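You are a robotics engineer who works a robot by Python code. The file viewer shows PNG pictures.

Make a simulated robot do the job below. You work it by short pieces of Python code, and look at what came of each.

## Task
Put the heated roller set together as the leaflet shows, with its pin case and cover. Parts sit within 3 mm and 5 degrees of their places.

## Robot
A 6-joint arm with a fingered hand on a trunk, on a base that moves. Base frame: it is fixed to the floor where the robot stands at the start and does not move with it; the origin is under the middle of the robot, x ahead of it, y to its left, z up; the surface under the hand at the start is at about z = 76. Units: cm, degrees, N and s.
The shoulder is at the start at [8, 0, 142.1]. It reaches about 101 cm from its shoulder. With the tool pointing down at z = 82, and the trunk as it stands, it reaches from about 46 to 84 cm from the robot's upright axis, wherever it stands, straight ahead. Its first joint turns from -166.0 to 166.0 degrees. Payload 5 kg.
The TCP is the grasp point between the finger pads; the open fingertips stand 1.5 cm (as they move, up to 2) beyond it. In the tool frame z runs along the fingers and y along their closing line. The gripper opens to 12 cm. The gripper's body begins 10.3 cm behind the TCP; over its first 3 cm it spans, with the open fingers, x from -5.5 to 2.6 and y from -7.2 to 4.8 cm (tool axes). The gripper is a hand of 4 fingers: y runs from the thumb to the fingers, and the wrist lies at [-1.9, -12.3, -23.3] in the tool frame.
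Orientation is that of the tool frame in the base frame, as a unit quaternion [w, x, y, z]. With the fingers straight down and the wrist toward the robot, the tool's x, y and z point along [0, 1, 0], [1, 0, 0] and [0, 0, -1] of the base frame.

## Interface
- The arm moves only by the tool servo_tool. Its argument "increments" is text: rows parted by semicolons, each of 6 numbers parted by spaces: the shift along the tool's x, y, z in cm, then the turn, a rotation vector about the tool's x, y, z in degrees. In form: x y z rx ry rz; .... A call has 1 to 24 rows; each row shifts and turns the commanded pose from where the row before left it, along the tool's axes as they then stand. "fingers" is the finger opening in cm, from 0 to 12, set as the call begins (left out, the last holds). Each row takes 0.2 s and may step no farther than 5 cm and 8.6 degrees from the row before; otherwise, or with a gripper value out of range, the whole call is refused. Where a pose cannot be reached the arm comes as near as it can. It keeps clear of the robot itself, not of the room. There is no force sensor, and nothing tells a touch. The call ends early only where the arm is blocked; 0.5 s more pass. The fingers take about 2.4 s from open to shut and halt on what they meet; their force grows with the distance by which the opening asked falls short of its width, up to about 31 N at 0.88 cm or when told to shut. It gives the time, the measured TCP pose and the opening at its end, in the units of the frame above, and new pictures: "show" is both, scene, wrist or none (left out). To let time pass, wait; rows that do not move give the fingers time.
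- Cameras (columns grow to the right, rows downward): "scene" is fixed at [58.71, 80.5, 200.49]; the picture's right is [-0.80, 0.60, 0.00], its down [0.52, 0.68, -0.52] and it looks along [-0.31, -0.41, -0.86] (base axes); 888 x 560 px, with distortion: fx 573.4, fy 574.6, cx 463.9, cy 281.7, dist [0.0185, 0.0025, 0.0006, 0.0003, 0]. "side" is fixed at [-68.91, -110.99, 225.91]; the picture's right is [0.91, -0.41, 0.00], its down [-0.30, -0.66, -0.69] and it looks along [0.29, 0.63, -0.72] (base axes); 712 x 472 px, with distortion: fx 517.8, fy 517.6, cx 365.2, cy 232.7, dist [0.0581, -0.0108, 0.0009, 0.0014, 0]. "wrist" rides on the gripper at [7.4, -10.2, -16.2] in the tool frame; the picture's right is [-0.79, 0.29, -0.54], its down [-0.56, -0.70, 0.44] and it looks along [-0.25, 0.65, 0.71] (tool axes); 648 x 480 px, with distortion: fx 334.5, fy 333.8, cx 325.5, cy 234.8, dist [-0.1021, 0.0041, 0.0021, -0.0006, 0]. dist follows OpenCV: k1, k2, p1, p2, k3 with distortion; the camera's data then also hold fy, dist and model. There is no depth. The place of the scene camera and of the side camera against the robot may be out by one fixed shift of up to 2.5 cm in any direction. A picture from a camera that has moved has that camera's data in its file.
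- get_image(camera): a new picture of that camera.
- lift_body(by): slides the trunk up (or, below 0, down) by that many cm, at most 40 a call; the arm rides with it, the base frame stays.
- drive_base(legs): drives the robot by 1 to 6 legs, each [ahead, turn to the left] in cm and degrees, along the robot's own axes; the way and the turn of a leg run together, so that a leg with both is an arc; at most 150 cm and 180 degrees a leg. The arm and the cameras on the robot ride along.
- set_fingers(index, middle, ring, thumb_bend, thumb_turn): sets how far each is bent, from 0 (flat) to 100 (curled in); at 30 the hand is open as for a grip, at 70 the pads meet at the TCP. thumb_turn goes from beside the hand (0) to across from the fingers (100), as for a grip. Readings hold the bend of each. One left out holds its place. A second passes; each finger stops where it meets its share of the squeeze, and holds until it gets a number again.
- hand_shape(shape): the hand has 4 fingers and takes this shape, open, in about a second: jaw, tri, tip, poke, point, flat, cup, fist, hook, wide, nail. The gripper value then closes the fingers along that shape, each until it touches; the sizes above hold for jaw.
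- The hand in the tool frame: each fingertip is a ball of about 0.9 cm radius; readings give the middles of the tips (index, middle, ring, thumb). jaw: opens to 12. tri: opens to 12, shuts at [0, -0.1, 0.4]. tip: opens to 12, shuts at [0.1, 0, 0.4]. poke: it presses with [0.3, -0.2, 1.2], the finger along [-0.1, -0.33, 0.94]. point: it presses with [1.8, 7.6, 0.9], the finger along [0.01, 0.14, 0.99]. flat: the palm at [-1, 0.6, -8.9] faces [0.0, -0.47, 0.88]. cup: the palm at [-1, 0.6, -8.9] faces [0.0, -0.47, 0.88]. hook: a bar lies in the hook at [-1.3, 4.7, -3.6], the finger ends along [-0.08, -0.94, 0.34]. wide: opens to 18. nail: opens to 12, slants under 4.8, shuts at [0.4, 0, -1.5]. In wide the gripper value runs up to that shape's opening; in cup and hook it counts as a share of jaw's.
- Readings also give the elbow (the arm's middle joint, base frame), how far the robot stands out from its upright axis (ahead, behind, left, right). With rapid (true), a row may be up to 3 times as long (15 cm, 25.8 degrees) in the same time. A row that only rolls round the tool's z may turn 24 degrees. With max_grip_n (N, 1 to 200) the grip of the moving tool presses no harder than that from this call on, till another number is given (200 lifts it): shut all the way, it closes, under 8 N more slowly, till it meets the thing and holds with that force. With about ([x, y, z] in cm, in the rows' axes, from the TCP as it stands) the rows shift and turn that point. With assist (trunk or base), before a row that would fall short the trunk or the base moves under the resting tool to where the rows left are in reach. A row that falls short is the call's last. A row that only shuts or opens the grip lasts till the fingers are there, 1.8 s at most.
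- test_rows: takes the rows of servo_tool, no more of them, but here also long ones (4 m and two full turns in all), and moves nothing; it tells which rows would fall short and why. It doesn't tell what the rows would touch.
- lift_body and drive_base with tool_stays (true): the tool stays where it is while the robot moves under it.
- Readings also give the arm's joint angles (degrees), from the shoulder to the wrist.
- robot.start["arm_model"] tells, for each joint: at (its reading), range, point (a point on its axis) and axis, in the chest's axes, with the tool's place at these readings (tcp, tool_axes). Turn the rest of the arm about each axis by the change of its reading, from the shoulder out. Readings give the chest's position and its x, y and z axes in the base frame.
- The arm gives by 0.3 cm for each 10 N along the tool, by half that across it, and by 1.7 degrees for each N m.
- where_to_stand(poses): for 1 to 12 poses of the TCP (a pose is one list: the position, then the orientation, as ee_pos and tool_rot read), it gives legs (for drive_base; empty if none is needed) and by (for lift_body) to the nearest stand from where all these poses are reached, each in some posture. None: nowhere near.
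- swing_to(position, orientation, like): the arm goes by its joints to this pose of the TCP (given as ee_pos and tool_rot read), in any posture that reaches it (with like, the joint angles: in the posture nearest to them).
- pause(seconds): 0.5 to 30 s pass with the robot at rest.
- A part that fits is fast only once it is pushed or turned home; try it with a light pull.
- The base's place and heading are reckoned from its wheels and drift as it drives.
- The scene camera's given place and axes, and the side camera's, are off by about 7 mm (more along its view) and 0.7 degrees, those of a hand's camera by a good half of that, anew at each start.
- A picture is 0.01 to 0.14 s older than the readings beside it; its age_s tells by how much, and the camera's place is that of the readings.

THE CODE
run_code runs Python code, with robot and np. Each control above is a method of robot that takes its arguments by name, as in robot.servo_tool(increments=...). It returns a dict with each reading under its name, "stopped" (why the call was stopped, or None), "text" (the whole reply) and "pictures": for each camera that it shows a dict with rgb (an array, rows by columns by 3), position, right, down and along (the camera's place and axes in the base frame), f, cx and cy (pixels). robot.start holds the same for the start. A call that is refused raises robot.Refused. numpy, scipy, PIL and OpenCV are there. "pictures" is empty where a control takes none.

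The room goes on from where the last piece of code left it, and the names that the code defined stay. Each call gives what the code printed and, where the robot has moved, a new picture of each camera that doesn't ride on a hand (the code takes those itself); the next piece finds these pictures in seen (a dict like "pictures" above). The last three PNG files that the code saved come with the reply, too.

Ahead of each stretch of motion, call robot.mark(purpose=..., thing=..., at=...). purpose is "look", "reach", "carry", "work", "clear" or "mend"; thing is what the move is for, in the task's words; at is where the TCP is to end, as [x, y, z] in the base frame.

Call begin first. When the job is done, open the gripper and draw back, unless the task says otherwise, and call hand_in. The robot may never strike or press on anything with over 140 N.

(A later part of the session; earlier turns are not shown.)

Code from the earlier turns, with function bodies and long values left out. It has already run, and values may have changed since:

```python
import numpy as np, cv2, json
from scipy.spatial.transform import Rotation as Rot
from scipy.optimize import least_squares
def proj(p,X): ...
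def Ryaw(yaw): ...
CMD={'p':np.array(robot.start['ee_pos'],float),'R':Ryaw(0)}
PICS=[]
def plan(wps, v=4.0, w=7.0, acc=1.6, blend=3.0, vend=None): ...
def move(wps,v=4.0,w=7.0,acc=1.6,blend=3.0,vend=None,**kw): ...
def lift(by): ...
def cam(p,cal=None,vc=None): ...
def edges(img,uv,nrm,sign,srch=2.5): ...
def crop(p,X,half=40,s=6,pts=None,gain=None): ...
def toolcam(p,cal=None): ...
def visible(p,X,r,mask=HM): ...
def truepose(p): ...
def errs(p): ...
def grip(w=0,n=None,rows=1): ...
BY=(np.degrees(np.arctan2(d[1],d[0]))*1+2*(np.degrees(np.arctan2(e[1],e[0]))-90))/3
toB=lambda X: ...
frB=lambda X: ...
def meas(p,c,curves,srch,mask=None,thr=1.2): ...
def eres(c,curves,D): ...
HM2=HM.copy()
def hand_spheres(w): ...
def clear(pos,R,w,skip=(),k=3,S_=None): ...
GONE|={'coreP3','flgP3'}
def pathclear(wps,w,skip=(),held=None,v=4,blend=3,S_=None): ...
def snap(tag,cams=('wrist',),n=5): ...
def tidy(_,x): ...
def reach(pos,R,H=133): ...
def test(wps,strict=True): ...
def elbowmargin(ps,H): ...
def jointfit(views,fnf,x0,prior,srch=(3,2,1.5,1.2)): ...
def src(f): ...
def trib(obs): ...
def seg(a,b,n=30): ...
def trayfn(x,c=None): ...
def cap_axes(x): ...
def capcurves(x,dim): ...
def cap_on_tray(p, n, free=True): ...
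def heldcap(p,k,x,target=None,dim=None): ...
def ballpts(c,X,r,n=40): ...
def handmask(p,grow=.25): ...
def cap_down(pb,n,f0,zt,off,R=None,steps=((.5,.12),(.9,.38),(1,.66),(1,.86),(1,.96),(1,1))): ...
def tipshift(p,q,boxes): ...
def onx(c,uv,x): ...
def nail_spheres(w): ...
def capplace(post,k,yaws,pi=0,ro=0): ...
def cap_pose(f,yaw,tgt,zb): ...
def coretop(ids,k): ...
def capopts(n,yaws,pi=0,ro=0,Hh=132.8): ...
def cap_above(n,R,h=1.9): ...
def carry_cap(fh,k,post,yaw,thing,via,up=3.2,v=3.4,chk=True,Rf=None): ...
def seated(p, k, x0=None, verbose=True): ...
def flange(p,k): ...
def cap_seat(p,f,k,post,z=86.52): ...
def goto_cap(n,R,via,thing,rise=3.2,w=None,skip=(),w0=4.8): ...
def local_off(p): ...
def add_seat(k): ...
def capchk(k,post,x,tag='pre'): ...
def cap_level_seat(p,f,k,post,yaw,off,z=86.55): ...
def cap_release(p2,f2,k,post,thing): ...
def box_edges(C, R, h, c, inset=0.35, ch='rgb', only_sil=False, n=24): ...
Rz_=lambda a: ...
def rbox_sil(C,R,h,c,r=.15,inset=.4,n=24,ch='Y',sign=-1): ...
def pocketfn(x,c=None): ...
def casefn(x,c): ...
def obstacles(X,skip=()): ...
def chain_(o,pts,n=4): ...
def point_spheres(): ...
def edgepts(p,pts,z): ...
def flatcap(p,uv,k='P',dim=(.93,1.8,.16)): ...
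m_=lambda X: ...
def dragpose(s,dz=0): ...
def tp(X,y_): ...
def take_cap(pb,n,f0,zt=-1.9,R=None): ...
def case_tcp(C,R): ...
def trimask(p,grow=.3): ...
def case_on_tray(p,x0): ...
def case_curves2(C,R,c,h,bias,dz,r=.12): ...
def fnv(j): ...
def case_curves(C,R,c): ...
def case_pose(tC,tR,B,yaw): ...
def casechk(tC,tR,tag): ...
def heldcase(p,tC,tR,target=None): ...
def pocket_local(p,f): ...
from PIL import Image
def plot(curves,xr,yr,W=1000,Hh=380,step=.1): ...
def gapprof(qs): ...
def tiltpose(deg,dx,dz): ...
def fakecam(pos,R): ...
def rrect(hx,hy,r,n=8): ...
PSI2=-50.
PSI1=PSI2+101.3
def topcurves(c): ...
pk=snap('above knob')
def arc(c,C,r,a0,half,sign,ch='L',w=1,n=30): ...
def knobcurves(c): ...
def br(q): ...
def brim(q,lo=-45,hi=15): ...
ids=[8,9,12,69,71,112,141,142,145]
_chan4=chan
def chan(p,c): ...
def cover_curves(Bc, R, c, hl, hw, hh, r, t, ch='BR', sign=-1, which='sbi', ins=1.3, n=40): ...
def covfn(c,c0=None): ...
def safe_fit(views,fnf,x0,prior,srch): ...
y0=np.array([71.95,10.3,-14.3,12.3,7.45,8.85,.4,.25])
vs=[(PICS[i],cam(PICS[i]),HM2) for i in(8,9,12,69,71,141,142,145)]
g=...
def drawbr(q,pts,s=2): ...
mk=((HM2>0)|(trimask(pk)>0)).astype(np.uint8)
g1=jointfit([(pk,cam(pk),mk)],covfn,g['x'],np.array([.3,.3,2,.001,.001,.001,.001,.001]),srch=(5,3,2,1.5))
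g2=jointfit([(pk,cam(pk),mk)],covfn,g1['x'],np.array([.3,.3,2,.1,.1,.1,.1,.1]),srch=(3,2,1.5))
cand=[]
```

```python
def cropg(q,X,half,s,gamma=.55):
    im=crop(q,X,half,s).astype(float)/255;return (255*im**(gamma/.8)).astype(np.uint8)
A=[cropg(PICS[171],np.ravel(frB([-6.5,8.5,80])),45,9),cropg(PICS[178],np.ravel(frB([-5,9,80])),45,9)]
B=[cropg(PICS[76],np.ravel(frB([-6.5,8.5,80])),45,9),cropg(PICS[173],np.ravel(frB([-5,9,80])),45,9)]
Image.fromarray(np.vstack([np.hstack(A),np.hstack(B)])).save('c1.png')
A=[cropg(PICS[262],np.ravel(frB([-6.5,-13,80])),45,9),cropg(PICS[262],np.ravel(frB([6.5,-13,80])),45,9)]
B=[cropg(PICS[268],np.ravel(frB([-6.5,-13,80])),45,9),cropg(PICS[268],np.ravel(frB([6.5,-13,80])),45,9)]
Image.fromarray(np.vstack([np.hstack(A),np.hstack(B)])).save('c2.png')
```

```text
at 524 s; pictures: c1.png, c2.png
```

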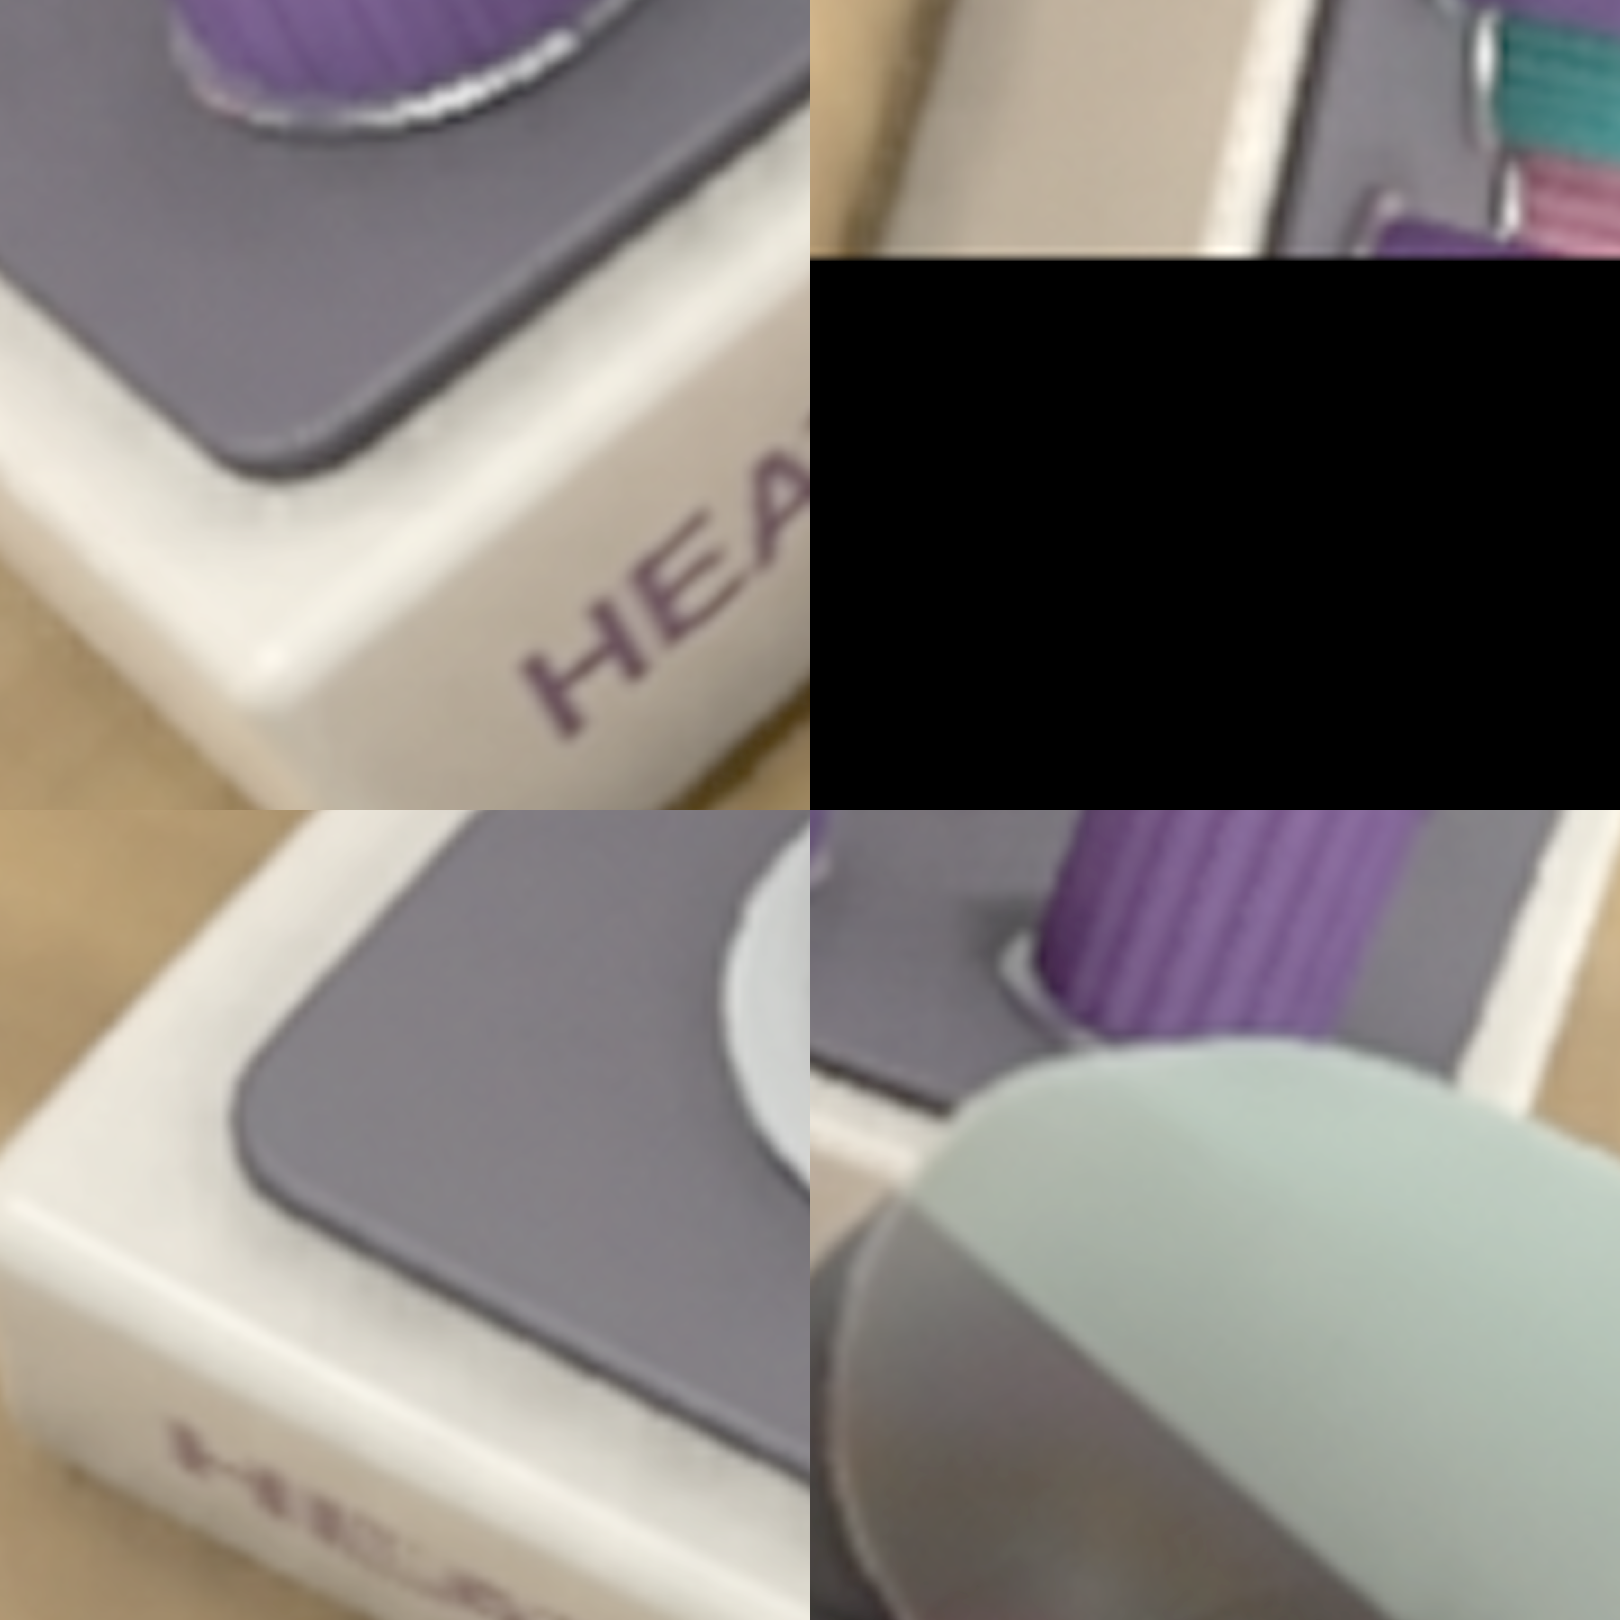

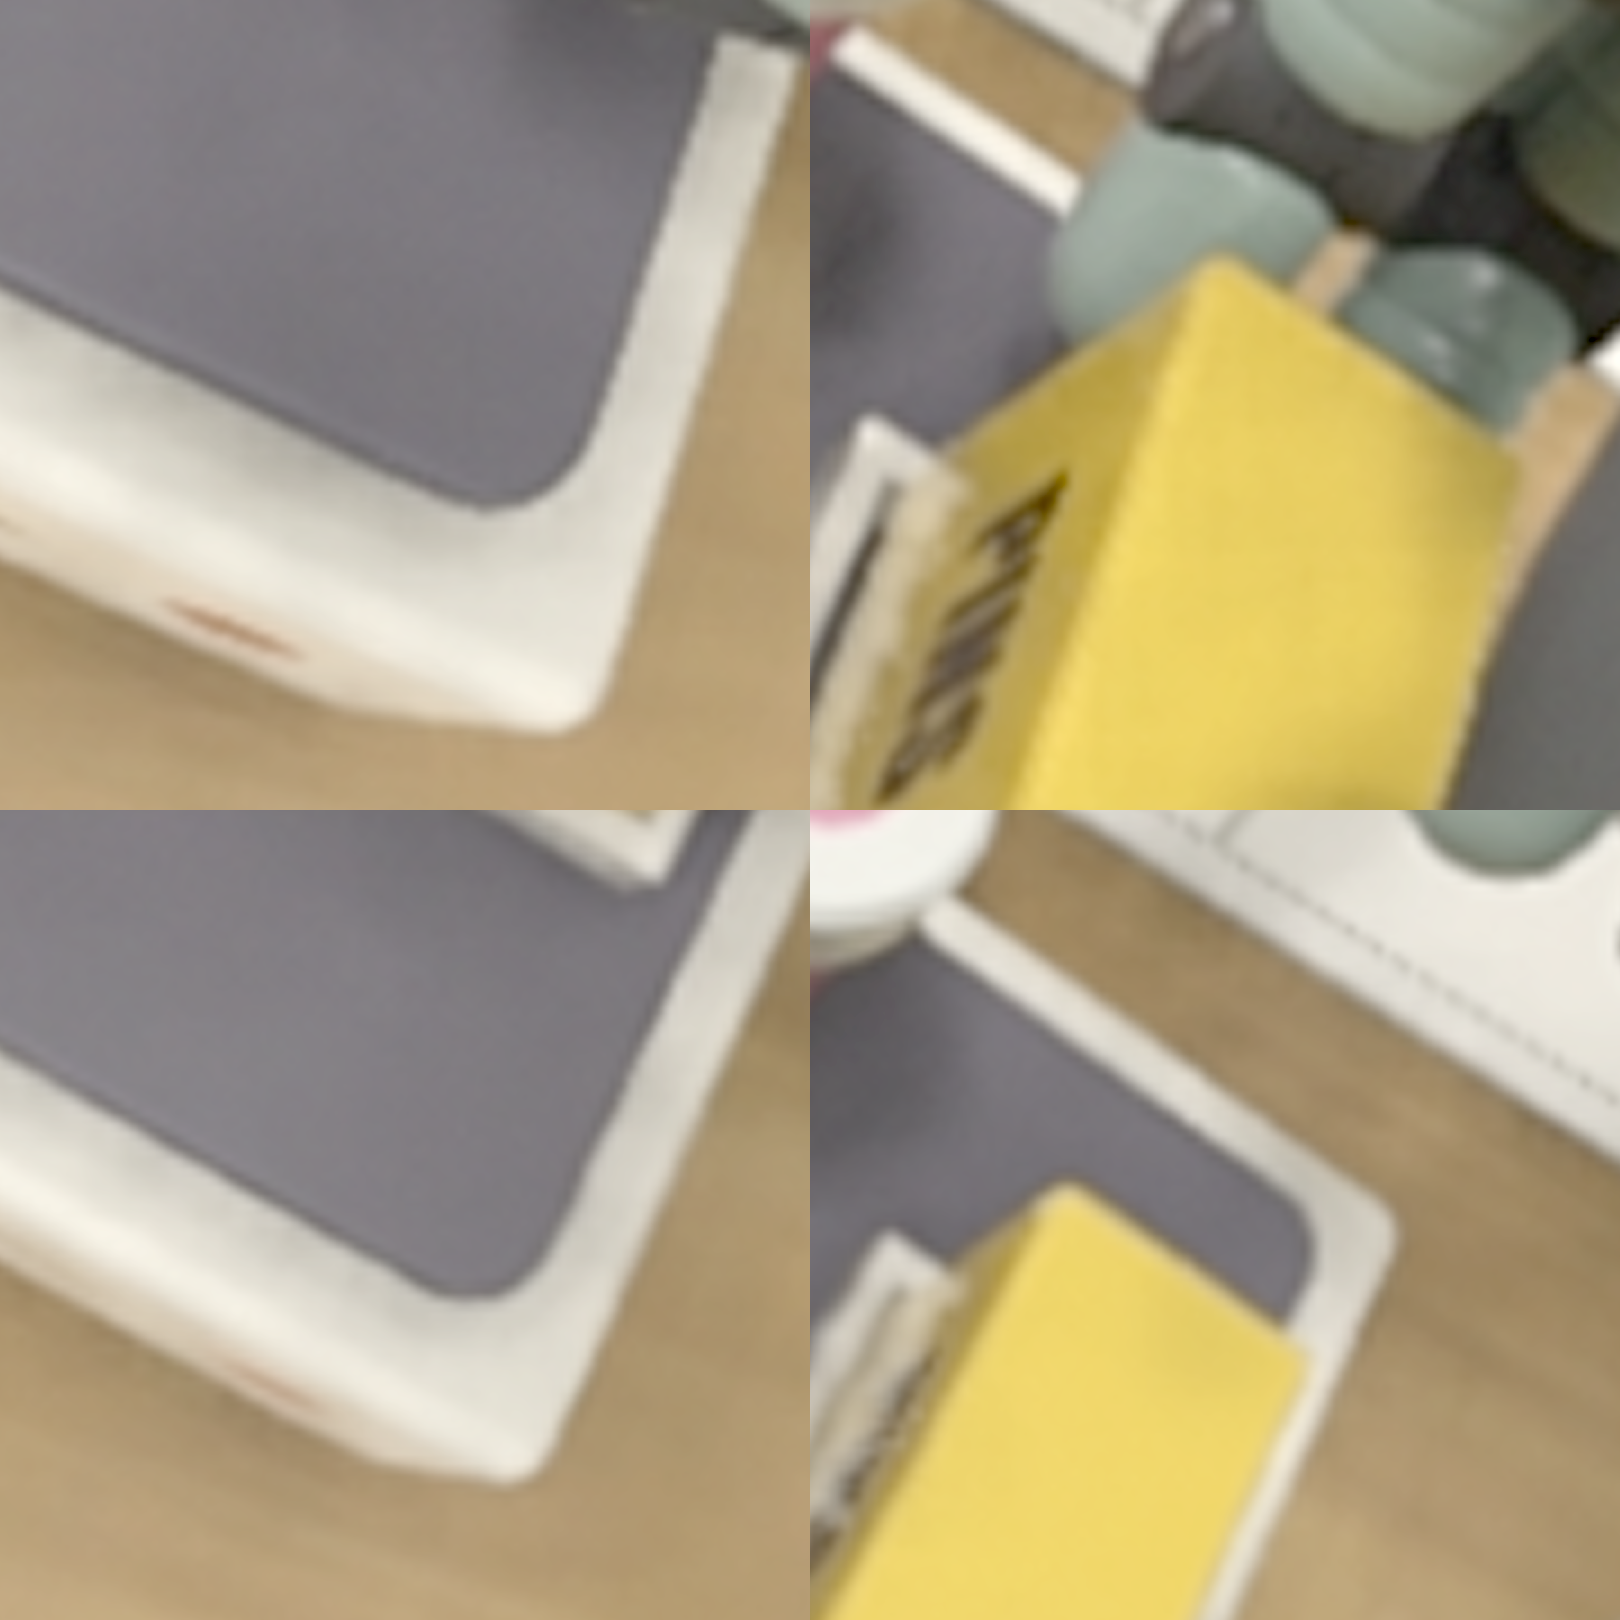

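```python
KN=np.array([71.9,10.22,88.18]);COV={'c':KN[:2].copy(),'yaw':-15.32};CD=np.array([12.42,7.43,8.84,.64,.285])
e,a=errs(pk);Rg=Ryaw(PSI1)
Pg=np.r_[KN[:2],87.32]-.15*Rg[:,1]-e;print(Pg)
move([(Pg,Rg)],v=1.8,acc=1.0,fingers=4.4)
pg=snap('at knob');c=cam(pg);mk=trimask(pg,.1)
def knobcurves2(c):
    def fn(y):
        x0,y0,dz=y;C=lambda z:np.array([x0,y0,z+dz])
        return [arc(c,C(88.19),1.49,180,45,-1),arc(c,C(88.18),1.5,105,18,-1,n=10),arc(c,C(88.18),1.5,-105,18,-1,n=10),arc(c,C(88.18),1.5,-15,45,-1,w=.7),arc(c,C(87.57),1.5,-30,45,-1,w=.7),arc(c,C(85.76),1.11,-30,40,-1)]
    return fn
g=jointfit([(pg,c,mk)],knobcurves2,np.r_[KN[:2],0],np.array([.3,.3,.02]),srch=(4,2,1.5,1.2));print(g['x'],g['rms'],g['n'])
a_,Rr=truepose(pg);print('true-cmd',*errs(pg),'knob underside in tool',Rr.T@(np.r_[g['x'][:2],87.57+g['x'][2]]-a_));print(pg['tips'])
mk2=((HM2>0)|(trimask(pg)>0)).astype(np.uint8)
def covfn2(c):
    def fn(y): return cover_curves(np.r_[y[0],y[1],76.92+y[3]],Rz_(y[2]),c,*CD)
    return fn
g1=jointfit([(pg,c,mk2)],covfn2,np.r_[KN[:2],-15.3,0],np.array([.3,.3,2,.3]),srch=(5,3,2,1.5));print(g1['x'],g1['rms'],g1['n'])
Image.fromarray(crop(pg,KN-[0,0,1],60,8,[g['E'][0],g['M'][0]])).save('c1.png')
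Image.fromarray(drawbr(pg,[g1['E'][0],g1['M'][0]],2)).save('c2.png')
```

```text
[71.96 10.13 87.86]
t 524.9 pos [71.86, 9.97, 87.17] err [-0.1  -0.16 -0.69] rot err [-0.21  0.44  0.11] w 4.23 H 132.8 stop None q [-0.2, 34.1, 0.0, 78.3, 28.1, -88.1, -46.7]
[71.85 10.24 -0.01] 0.09710335416880303 [130]
true-cmd [-0.22 -0.04 -0.51] [-0.25  0.31 -0.  ] knob underside in tool [ 0.    0.18 -0.21]
[[ 1.06  2.98  0.51]
 [-1.14  2.97  0.41]
 [-3.29 -0.76 -6.67]
 [ 0.01 -2.97  0.27]]
[ 71.82  10.22 -15.31   0.05] 0.17876823341445083 [134]
at 525 s; pictures: scene, side, c1.png, c2.png
```

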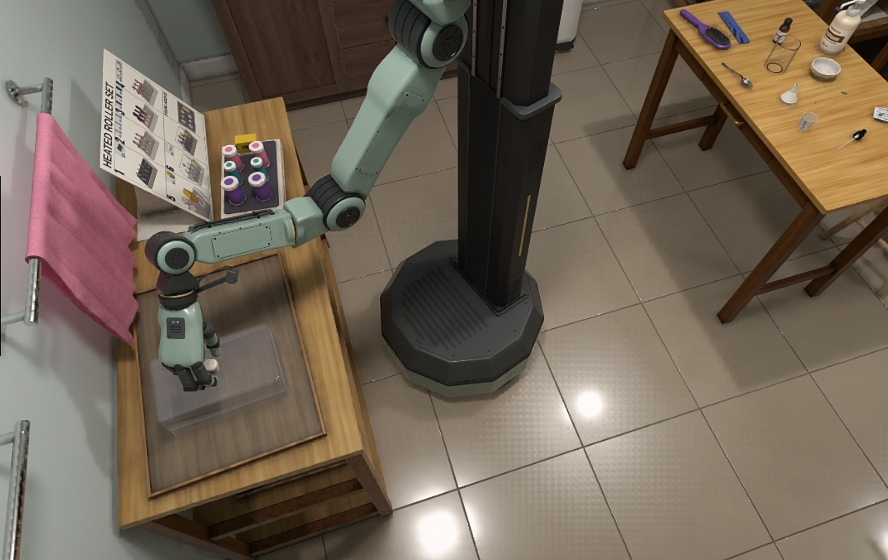

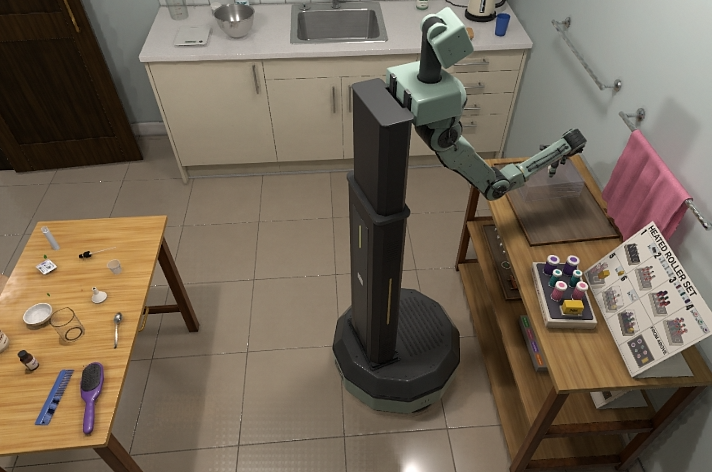

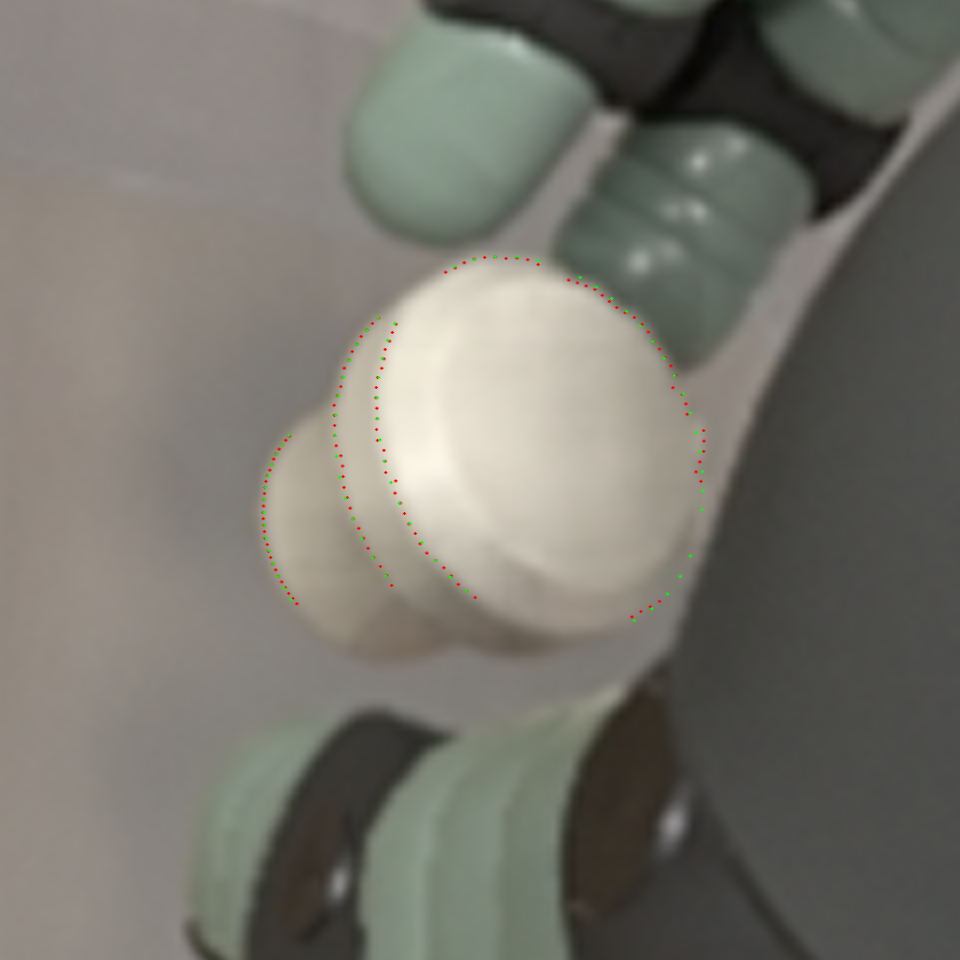

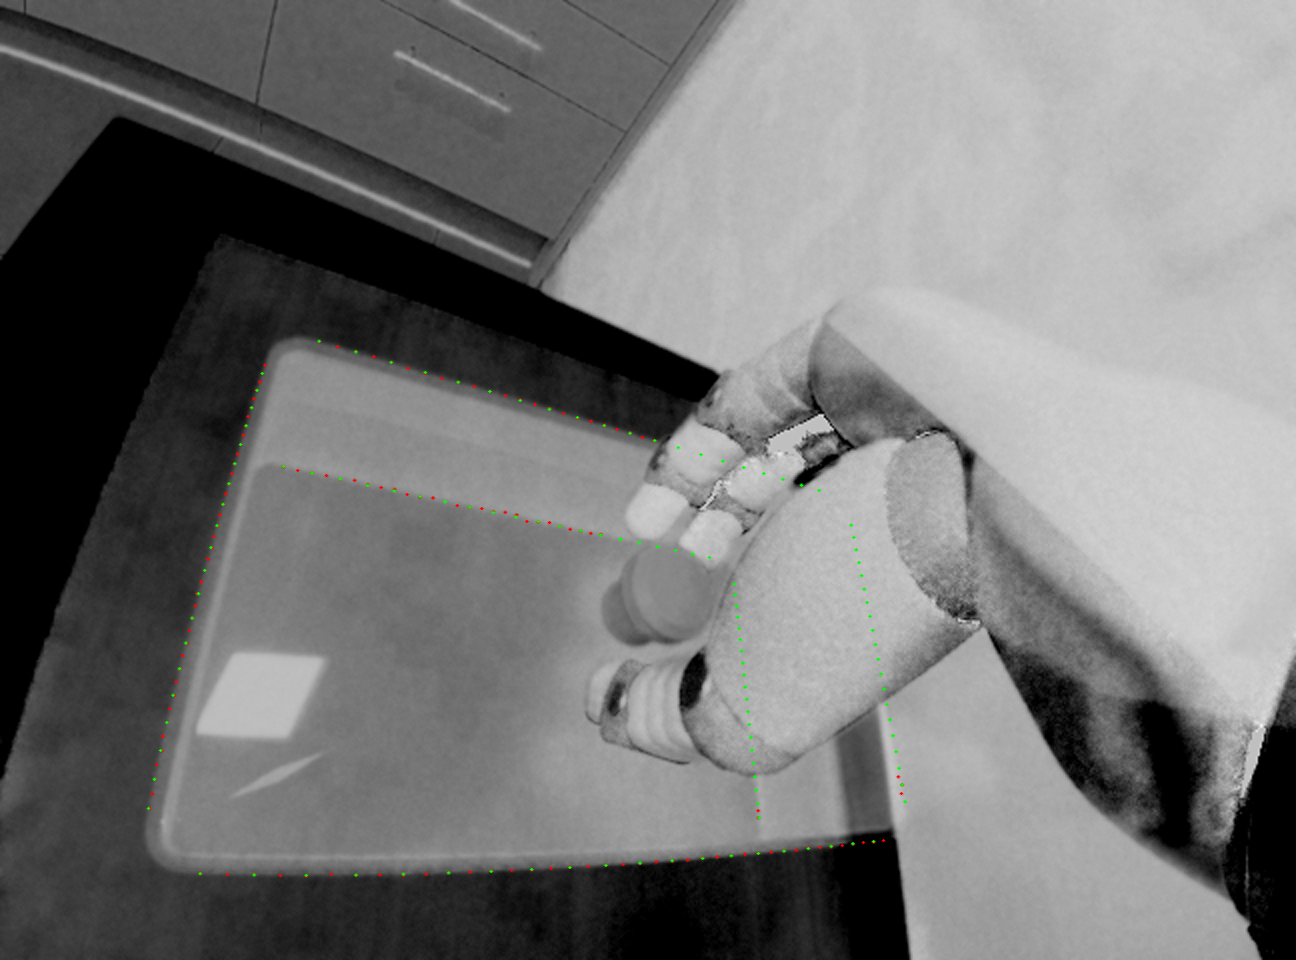

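```python
def cover_in_tool(q,y0,prior=None,srch=(4,2.5,1.5,1.2),ch='BR',which='sbi',knob=True,extra=None):
    # y: knob underside centre in tool (3), turn of the cover from nominal in tool (3)
    c=toolcam(q);m=((HM2>0)|(trimask(q)>0)).astype(np.uint8);mk=trimask(q,.1)
    def pose(y):
        R=Rot.from_rotvec(np.radians(y[3:6])).as_matrix()@tRc0;return y[:3]-R[:,2]*(87.57-76.92),R
    def fc(y): B_,R=pose(y);return cover_curves(B_,R,c,*CD,ch=ch,which=which)
    def fk_(y):
        B_,R=pose(y);v=dict(position=R.T@(c['position']-B_));C=lambda z:np.array([0,0,z-76.92])
        cv=[arc(v,C(88.19),1.49,180,45,-1),arc(v,C(88.18),1.5,-105,18,-1,n=10),arc(v,C(88.18),1.5,-15,45,-1,w=.7),arc(v,C(87.57),1.5,-40,35,-1,w=.7),arc(v,C(85.76),1.11,-35,30,-1)]
        return [(B_+a@R.T,B_+b@R.T,s,h,w*.7) for a,b,s,h,w in cv]
    x=np.array(y0,float);prior=np.array([.3,.3,.3,3,3,3.]) if prior is None else prior
    for s_ in srch:
        D=meas(q,c,fc(x),s_,m);K=meas(q,c,fk_(x),min(s_,2.5),mk) if knob else []
        # keep the set of curves fixed during the solve
        s=least_squares(lambda y:np.r_[eres(c,fc(y),D),eres(c,fk_(y),K) if knob else [],(y-y0)/prior*.3],x,loss='cauchy',f_scale=.15*s_+.1);x=s.x
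    B_,R=pose(x);a_,Rr=truepose(q);sd=np.sqrt(np.diag(np.linalg.inv(s.jac.T@s.jac)))*.3
    f=dict(x=x,tB=B_,tR=R,B=a_+Rr@B_,R=Rr@R,E=np.vstack([d[1] for d in D+K]),M=np.vstack([proj(c,cv[0][::2]) for cv in fc(x)+fk_(x)]),rms=np.sqrt(np.median(s.fun**2)),n=[int(d[0].sum()) for d in D+K])
    up=f['R'][:,2];f['yaw']=np.degrees(np.arctan2(f['R'][1,0],f['R'][0,0]))
    print('cover in tool',x,'sd',sd,'rms %.2f'%f['rms'],f['n'],'| bottom',f['B'],'yaw %.2f'%f['yaw'],'lean',np.degrees(up[:2]));return f
a_,Rr=truepose(pg);tRc0=Rr.T@Rz_(-15.31)
f0=cover_in_tool(pg,np.array([0,.18,-.21,0,0,0]))
r=grip(1.3,8)
p=snap('knob gripped');f=cover_in_tool(p,f0['x']);print(*errs(p))
Image.fromarray(crop(p,(320,305),60,8,[f['E'],f['M']])).save('c1.png')
```

```text
cover in tool [ 0.02  0.15 -0.25 -0.04  0.05  0.  ] sd [0.   0.01 0.01 0.07 0.07 0.03] rms 0.10 [40, 3, 2, 40, 23, 25, 27, 9, 30, 30, 30] | bottom [71.82 10.23 76.95] yaw -15.31 lean [ 0.02 -0.06]
t 526.9 pos [71.91, 10.11, 87.39] err [-0.05 -0.02 -0.47] rot err [-0.21  0.44  0.11] w 2.25 H 132.79 stop None q [-0.2, 34.2, 0.0, 78.2, 28.0, -88.1, -46.7]
[[1.12, 1.76, 0.38], [-1.18, 1.79, 0.37], [-3.31, -0.6, -7.81], [-0.02, -1.79, 0.29]]
cover in tool [-0.02  0.27 -0.36 -0.69  0.14  0.06] sd [0.   0.   0.01 0.06 0.06 0.03] rms 0.11 [40, 3, 2, 40, 23, 27, 27, 8, 28, 30, 30] | bottom [72.17 10.41 77.18] yaw -15.32 lean [-0.28 -0.62]
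[-0.03 -0.04 -0.39] [-0.26  0.35  0.05]
at 527 s; pictures: scene, side, c1.png
```

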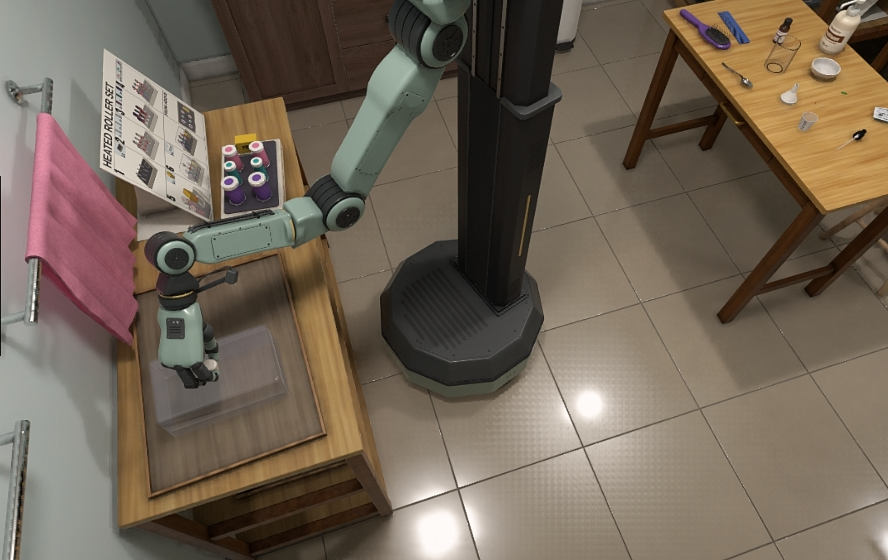

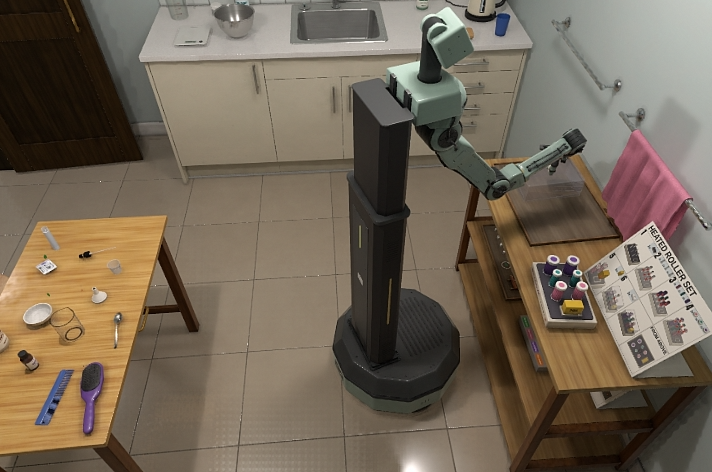

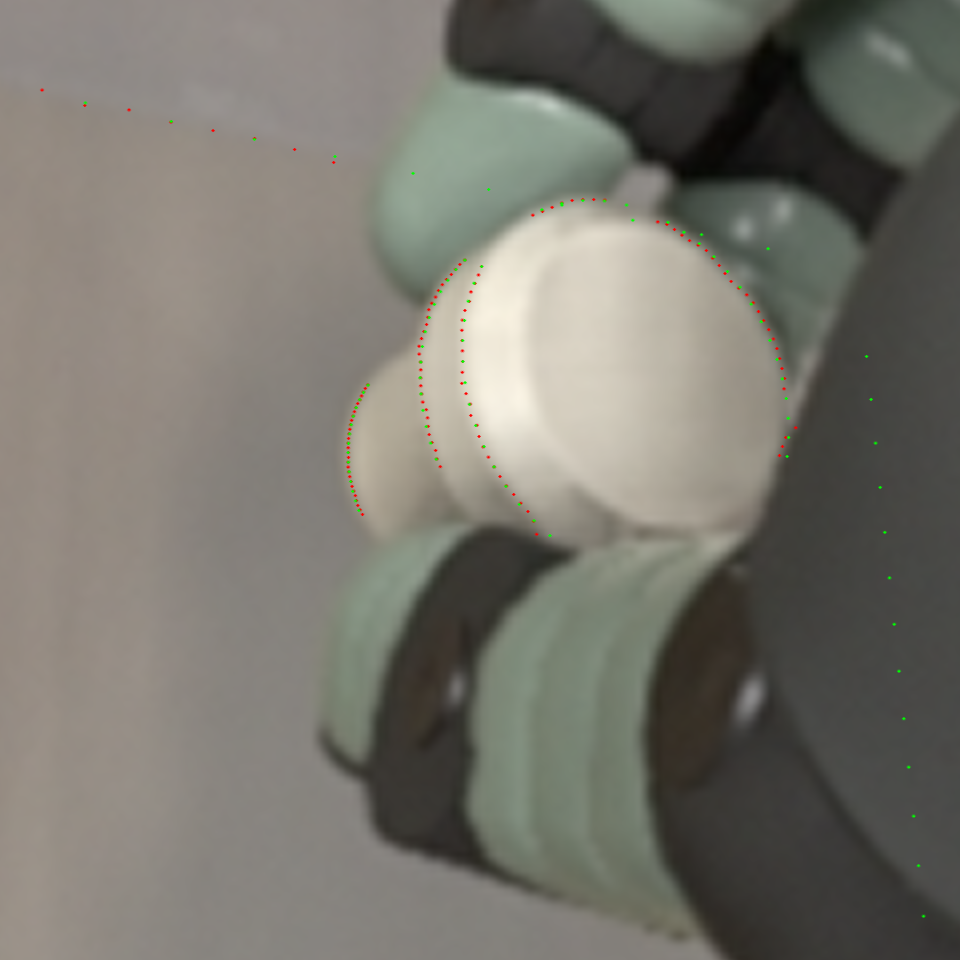

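```python
GONE.add('knob')
def coverpts(f):
    q=rrect(CD[0],CD[1],.6,3)[::2];q=np.vstack([q]+[seg(a,b,12) for a,b in(((-12,7.4),(12,7.4)),((-12,-7.4),(12,-7.4)),((12.4,-7),(12.4,7)),((-12.4,-7),(-12.4,7)))])
    X=np.vstack([np.c_[q,np.full(len(q),z)] for z in(0,4.4,8.6)]);X=f['tB']+X@f['tR'].T;return np.c_[X,np.full(len(X),.05)]
print(list(obstacles(np.zeros((1,3))).keys()))
PC2=np.ravel(frB([0,-2.19,0]))[:2]
P0=CMD['p'].copy()
wps=[(P0+[0,0,3],PSI1),(np.r_[P0[:2]+[-4,-1],96.],PSI1-8),(np.r_[51,-15,100.4],-8),(np.r_[PC2,100.4],PSI2+1)]
pathclear(wps,2.2,skip=('cover','knob','tray','table','floor'),held=coverpts(f),blend=7)
print(test(wps,False),elbowmargin(plan(wps,blend=7)[::3],132.8))
robot.mark(purpose='carry',thing='cover',at=tidy(0,np.r_[PC2,90.8]))
move([(P0+[0,0,3],PSI1)],v=1.2,acc=.6)
p=snap('cover lifted');f=cover_in_tool(p,f['x']);print(*errs(p),p['tips'])
Image.fromarray(drawbr(p,[f['E'],f['M']],2)).save('c1.png')
```

```text
['postU1', 'postU2', 'postT1', 'postT2', 'postP1', 'postP2', 'cover', 'knob', 'towel', 'rail', 'rail2', 'wall', 'leaflet', 'rim', 'box']
[((2.24, 0.62), 'postU2'), ((2.27, 0.71), 'postU1'), ((2.28, 0.78), 'postT1'), ((2.3, 0.84), 'postP1'), ((2.39, 0.73), 'postT2')]
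would fall short: row 12 (row 12: joint 5 at its end (1 is at the shoulder); short by 1.9 cm and 3.0 degrees; another posture of the arm reaches the last pose; with assist the robot looks for a place from which the rows are in reach)
False [32.5 30.1 25.2 21.7 19.1 18.7 18.8]
t 528.8 pos [71.98, 9.99, 90.47] err [ 0.02 -0.14 -0.39] rot err [-0.21  0.44  0.11] w 2.25 H 132.79 stop None q [-0.2, 35.8, 0.0, 80.7, 28.0, -91.7, -44.8]
cover in tool [-0.01  0.27 -0.38 -1.14 -0.37  0.06] sd [0.   0.01 0.01 0.06 0.07 0.03] rms 0.10 [40, 3, 2, 36, 22, 27, 29, 8, 24, 30, 30] | bottom [72.17 10.51 80.01] yaw -15.31 lean [-1.   -0.71]
[-0.15  0.04 -0.58] [-0.21  0.31  0.07] [[ 1.12  1.76  0.38]
 [-1.18  1.79  0.37]
 [-3.4  -0.5  -7.8 ]
 [ 0.04 -1.76  0.18]]
at 529 s; pictures: scene, side, c1.png
```

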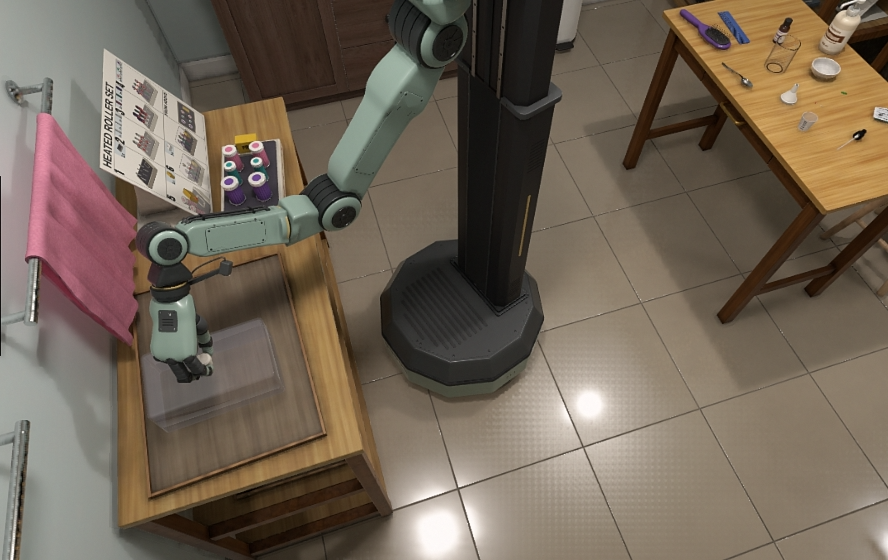

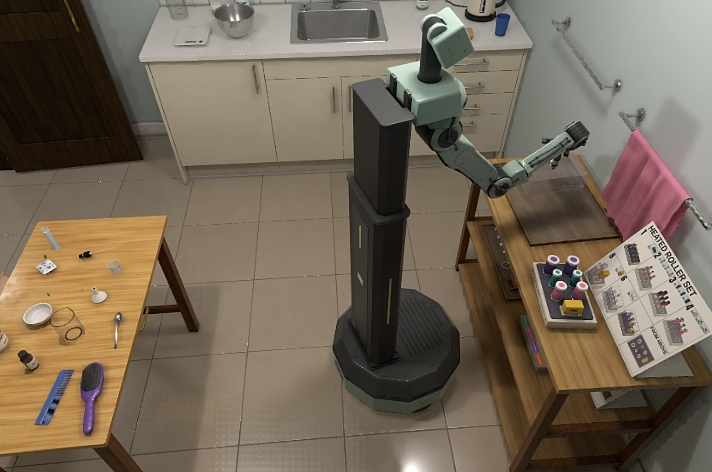

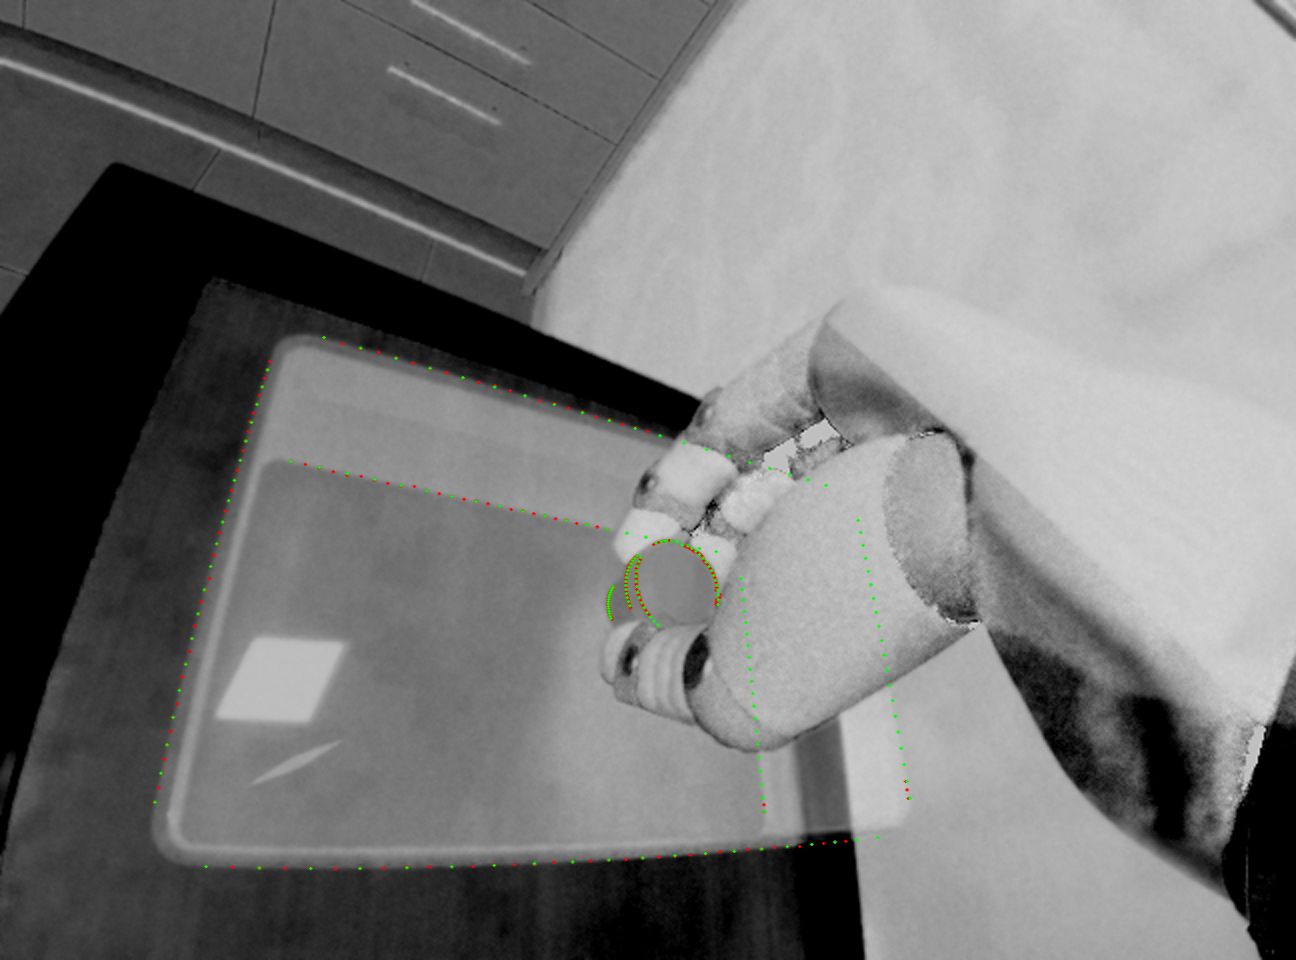

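```python
P0=CMD['p'].copy();cp=coverpts(f)
print([clear(P0+[0,0,dz],CMD['R'],2.2,('cover','knob'),3,np.vstack([hand_spheres(2.2),cp])) for dz in(0,4,8)])
def covertarget(f,zb,dB=(0,0),dyaw=0):
    # hand pose that puts the cover level, bottom centre over the plate centre at height zb
    Rw=Rz_(-15.3-100.3+(BY+25.6)+dyaw);R=Rw@f['tR'].T;B_=np.ravel(frB([dB[0],-2.19+dB[1],zb]));return B_-R@f['tB'],R
Pt,Rt=covertarget(f,89.7);print(Pt,np.degrees(np.arctan2(Rt[1,1],Rt[0,1])),BY)
for dH in(6,7,8):
    CMD['p']=P0+[0,0,dH]
    wps=[(np.r_[P0[:2]+[-4,-2],99.5],PSI1-8),(np.r_[54,-17,100.5],-9),(Pt+[.2,-.1,.3],Rt)]
    ps=plan(wps,blend=8);print(dH,[reach(a,b,132.8+dH) for a,b in ps[::2]]);pathclear(wps,2.2,skip=('cover','knob','postU1','postU2','postT1','postT2','postP1','postP2'),held=cp,blend=8)
CMD['p']=P0
```

```text
[[(4.9, 'rim'), (7.6, 'towel'), (10.85, 'wall')], [(7.6, 'towel'), (7.96, 'rim'), (10.85, 'wall')], [(7.6, 'towel'), (10.85, 'wall'), (11.6, 'rim')]]
[ 40.43 -38.8   99.97] -48.958286256308945 -25.635058251220382
6 ['el84 w-93', 'el99 w-98', 'el109 w-100', 'el117 w-102', 'el123 w-103', 'el126 w-104', 'el127 w-104', 'el126 w-104', 'el123 w-103']
[((3.03, 0.63), 'leaflet'), ((4.78, 0.93), 'box'), ((7.0, 0.24), 'towel'), ((10.13, 0.0), 'rim'), ((11.67, 0.0), 'wall')]
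7 ['el84 w-92', 'el99 w-97', 'el109 w-99', 'el117 w-100', 'el122 w-101', 'el125 w-102', 'el126 w-102', 'el125 w-102', 'el123 w-102']
[((2.9, 0.62), 'leaflet'), ((4.78, 0.93), 'box'), ((7.03, 0.25), 'towel'), ((10.84, 0.0), 'rim'), ((11.76, 0.0), 'wall')]
8 ['el84 w-92', 'el99 w-95', 'el109 w-97', 'el116 w-99', 'el121 w-100', 'el125 w-100', 'el125 w-101', 'el124 w-101', 'el122 w-100']
[((2.93, 0.62), 'leaflet'), ((4.78, 0.93), 'box'), ((7.05, 0.25), 'towel'), ((11.17, 0.07), 'rim'), ((11.81, 0.0), 'wall')]
at 529 s; pictures: none, as the robot has not moved
```

```python
lift(6)
wps=[(np.r_[P0[:2]+[-4.5,-2],99.5],PSI1-8),(np.r_[51.5,-16.5,100.5],-10),(Pt+[.2,-.1,.3],Rt)]
pathclear(wps,2.2,skip=('cover','knob'),held=cp,blend=8);test(wps)
move(wps,v=3.2,w=5.0,acc=.9,blend=8)
p=snap('cover over base');f=cover_in_tool(p,f['x']);print(*errs(p),p['tips'])
Image.fromarray(drawbr(p,[f['E'],f['M']],2)).save('c1.png')
Image.fromarray(crop(p,(324,240),324,2)[168:1128]).save('c2.png')
```

```text
t 530.1 pos [72.01, 10.02, 96.15] err [ 0.05 -0.11 -0.71] rot err [-0.21  0.44  0.11] w 2.25 H 138.89 stop None q [-0.2, 35.7, 0.0, 80.8, 28.0, -91.7, -44.8]
[((2.3, 0.76), 'postU1'), ((2.3, 0.85), 'postP1'), ((2.32, 0.78), 'postT1'), ((2.36, 0.85), 'postP2'), ((2.44, 0.76), 'postT2')]
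t 535.4 pos [40.36, -38.77, 99.98] err [-0.27  0.13 -0.29] rot err [ 0.01  0.01 -0.23] w 2.07 H 138.89 stop None q [51.4, 15.4, 0.0, 123.4, 2.1, -103.6, -1.7]
cover in tool [-0.05  0.2  -0.39 -2.36  0.94 -0.97] sd [0.   0.01 0.01 0.15 0.06 0.03] rms 0.12 [40, 3, 0, 40, 12, 2, 26, 6, 19, 30, 10] | bottom [ 40.73 -39.13  89.81] yaw -114.94 lean [-1.69 -0.06]
[-0.31 -0.04 -0.2 ] [ 0.11  0.12 -0.32] [[ 1.08  1.73  0.42]
 [-1.19  1.74  0.44]
 [-3.4  -0.5  -7.8 ]
 [ 0.03 -1.9   0.27]]
at 535 s; pictures: scene, side, c1.png, c2.png
```

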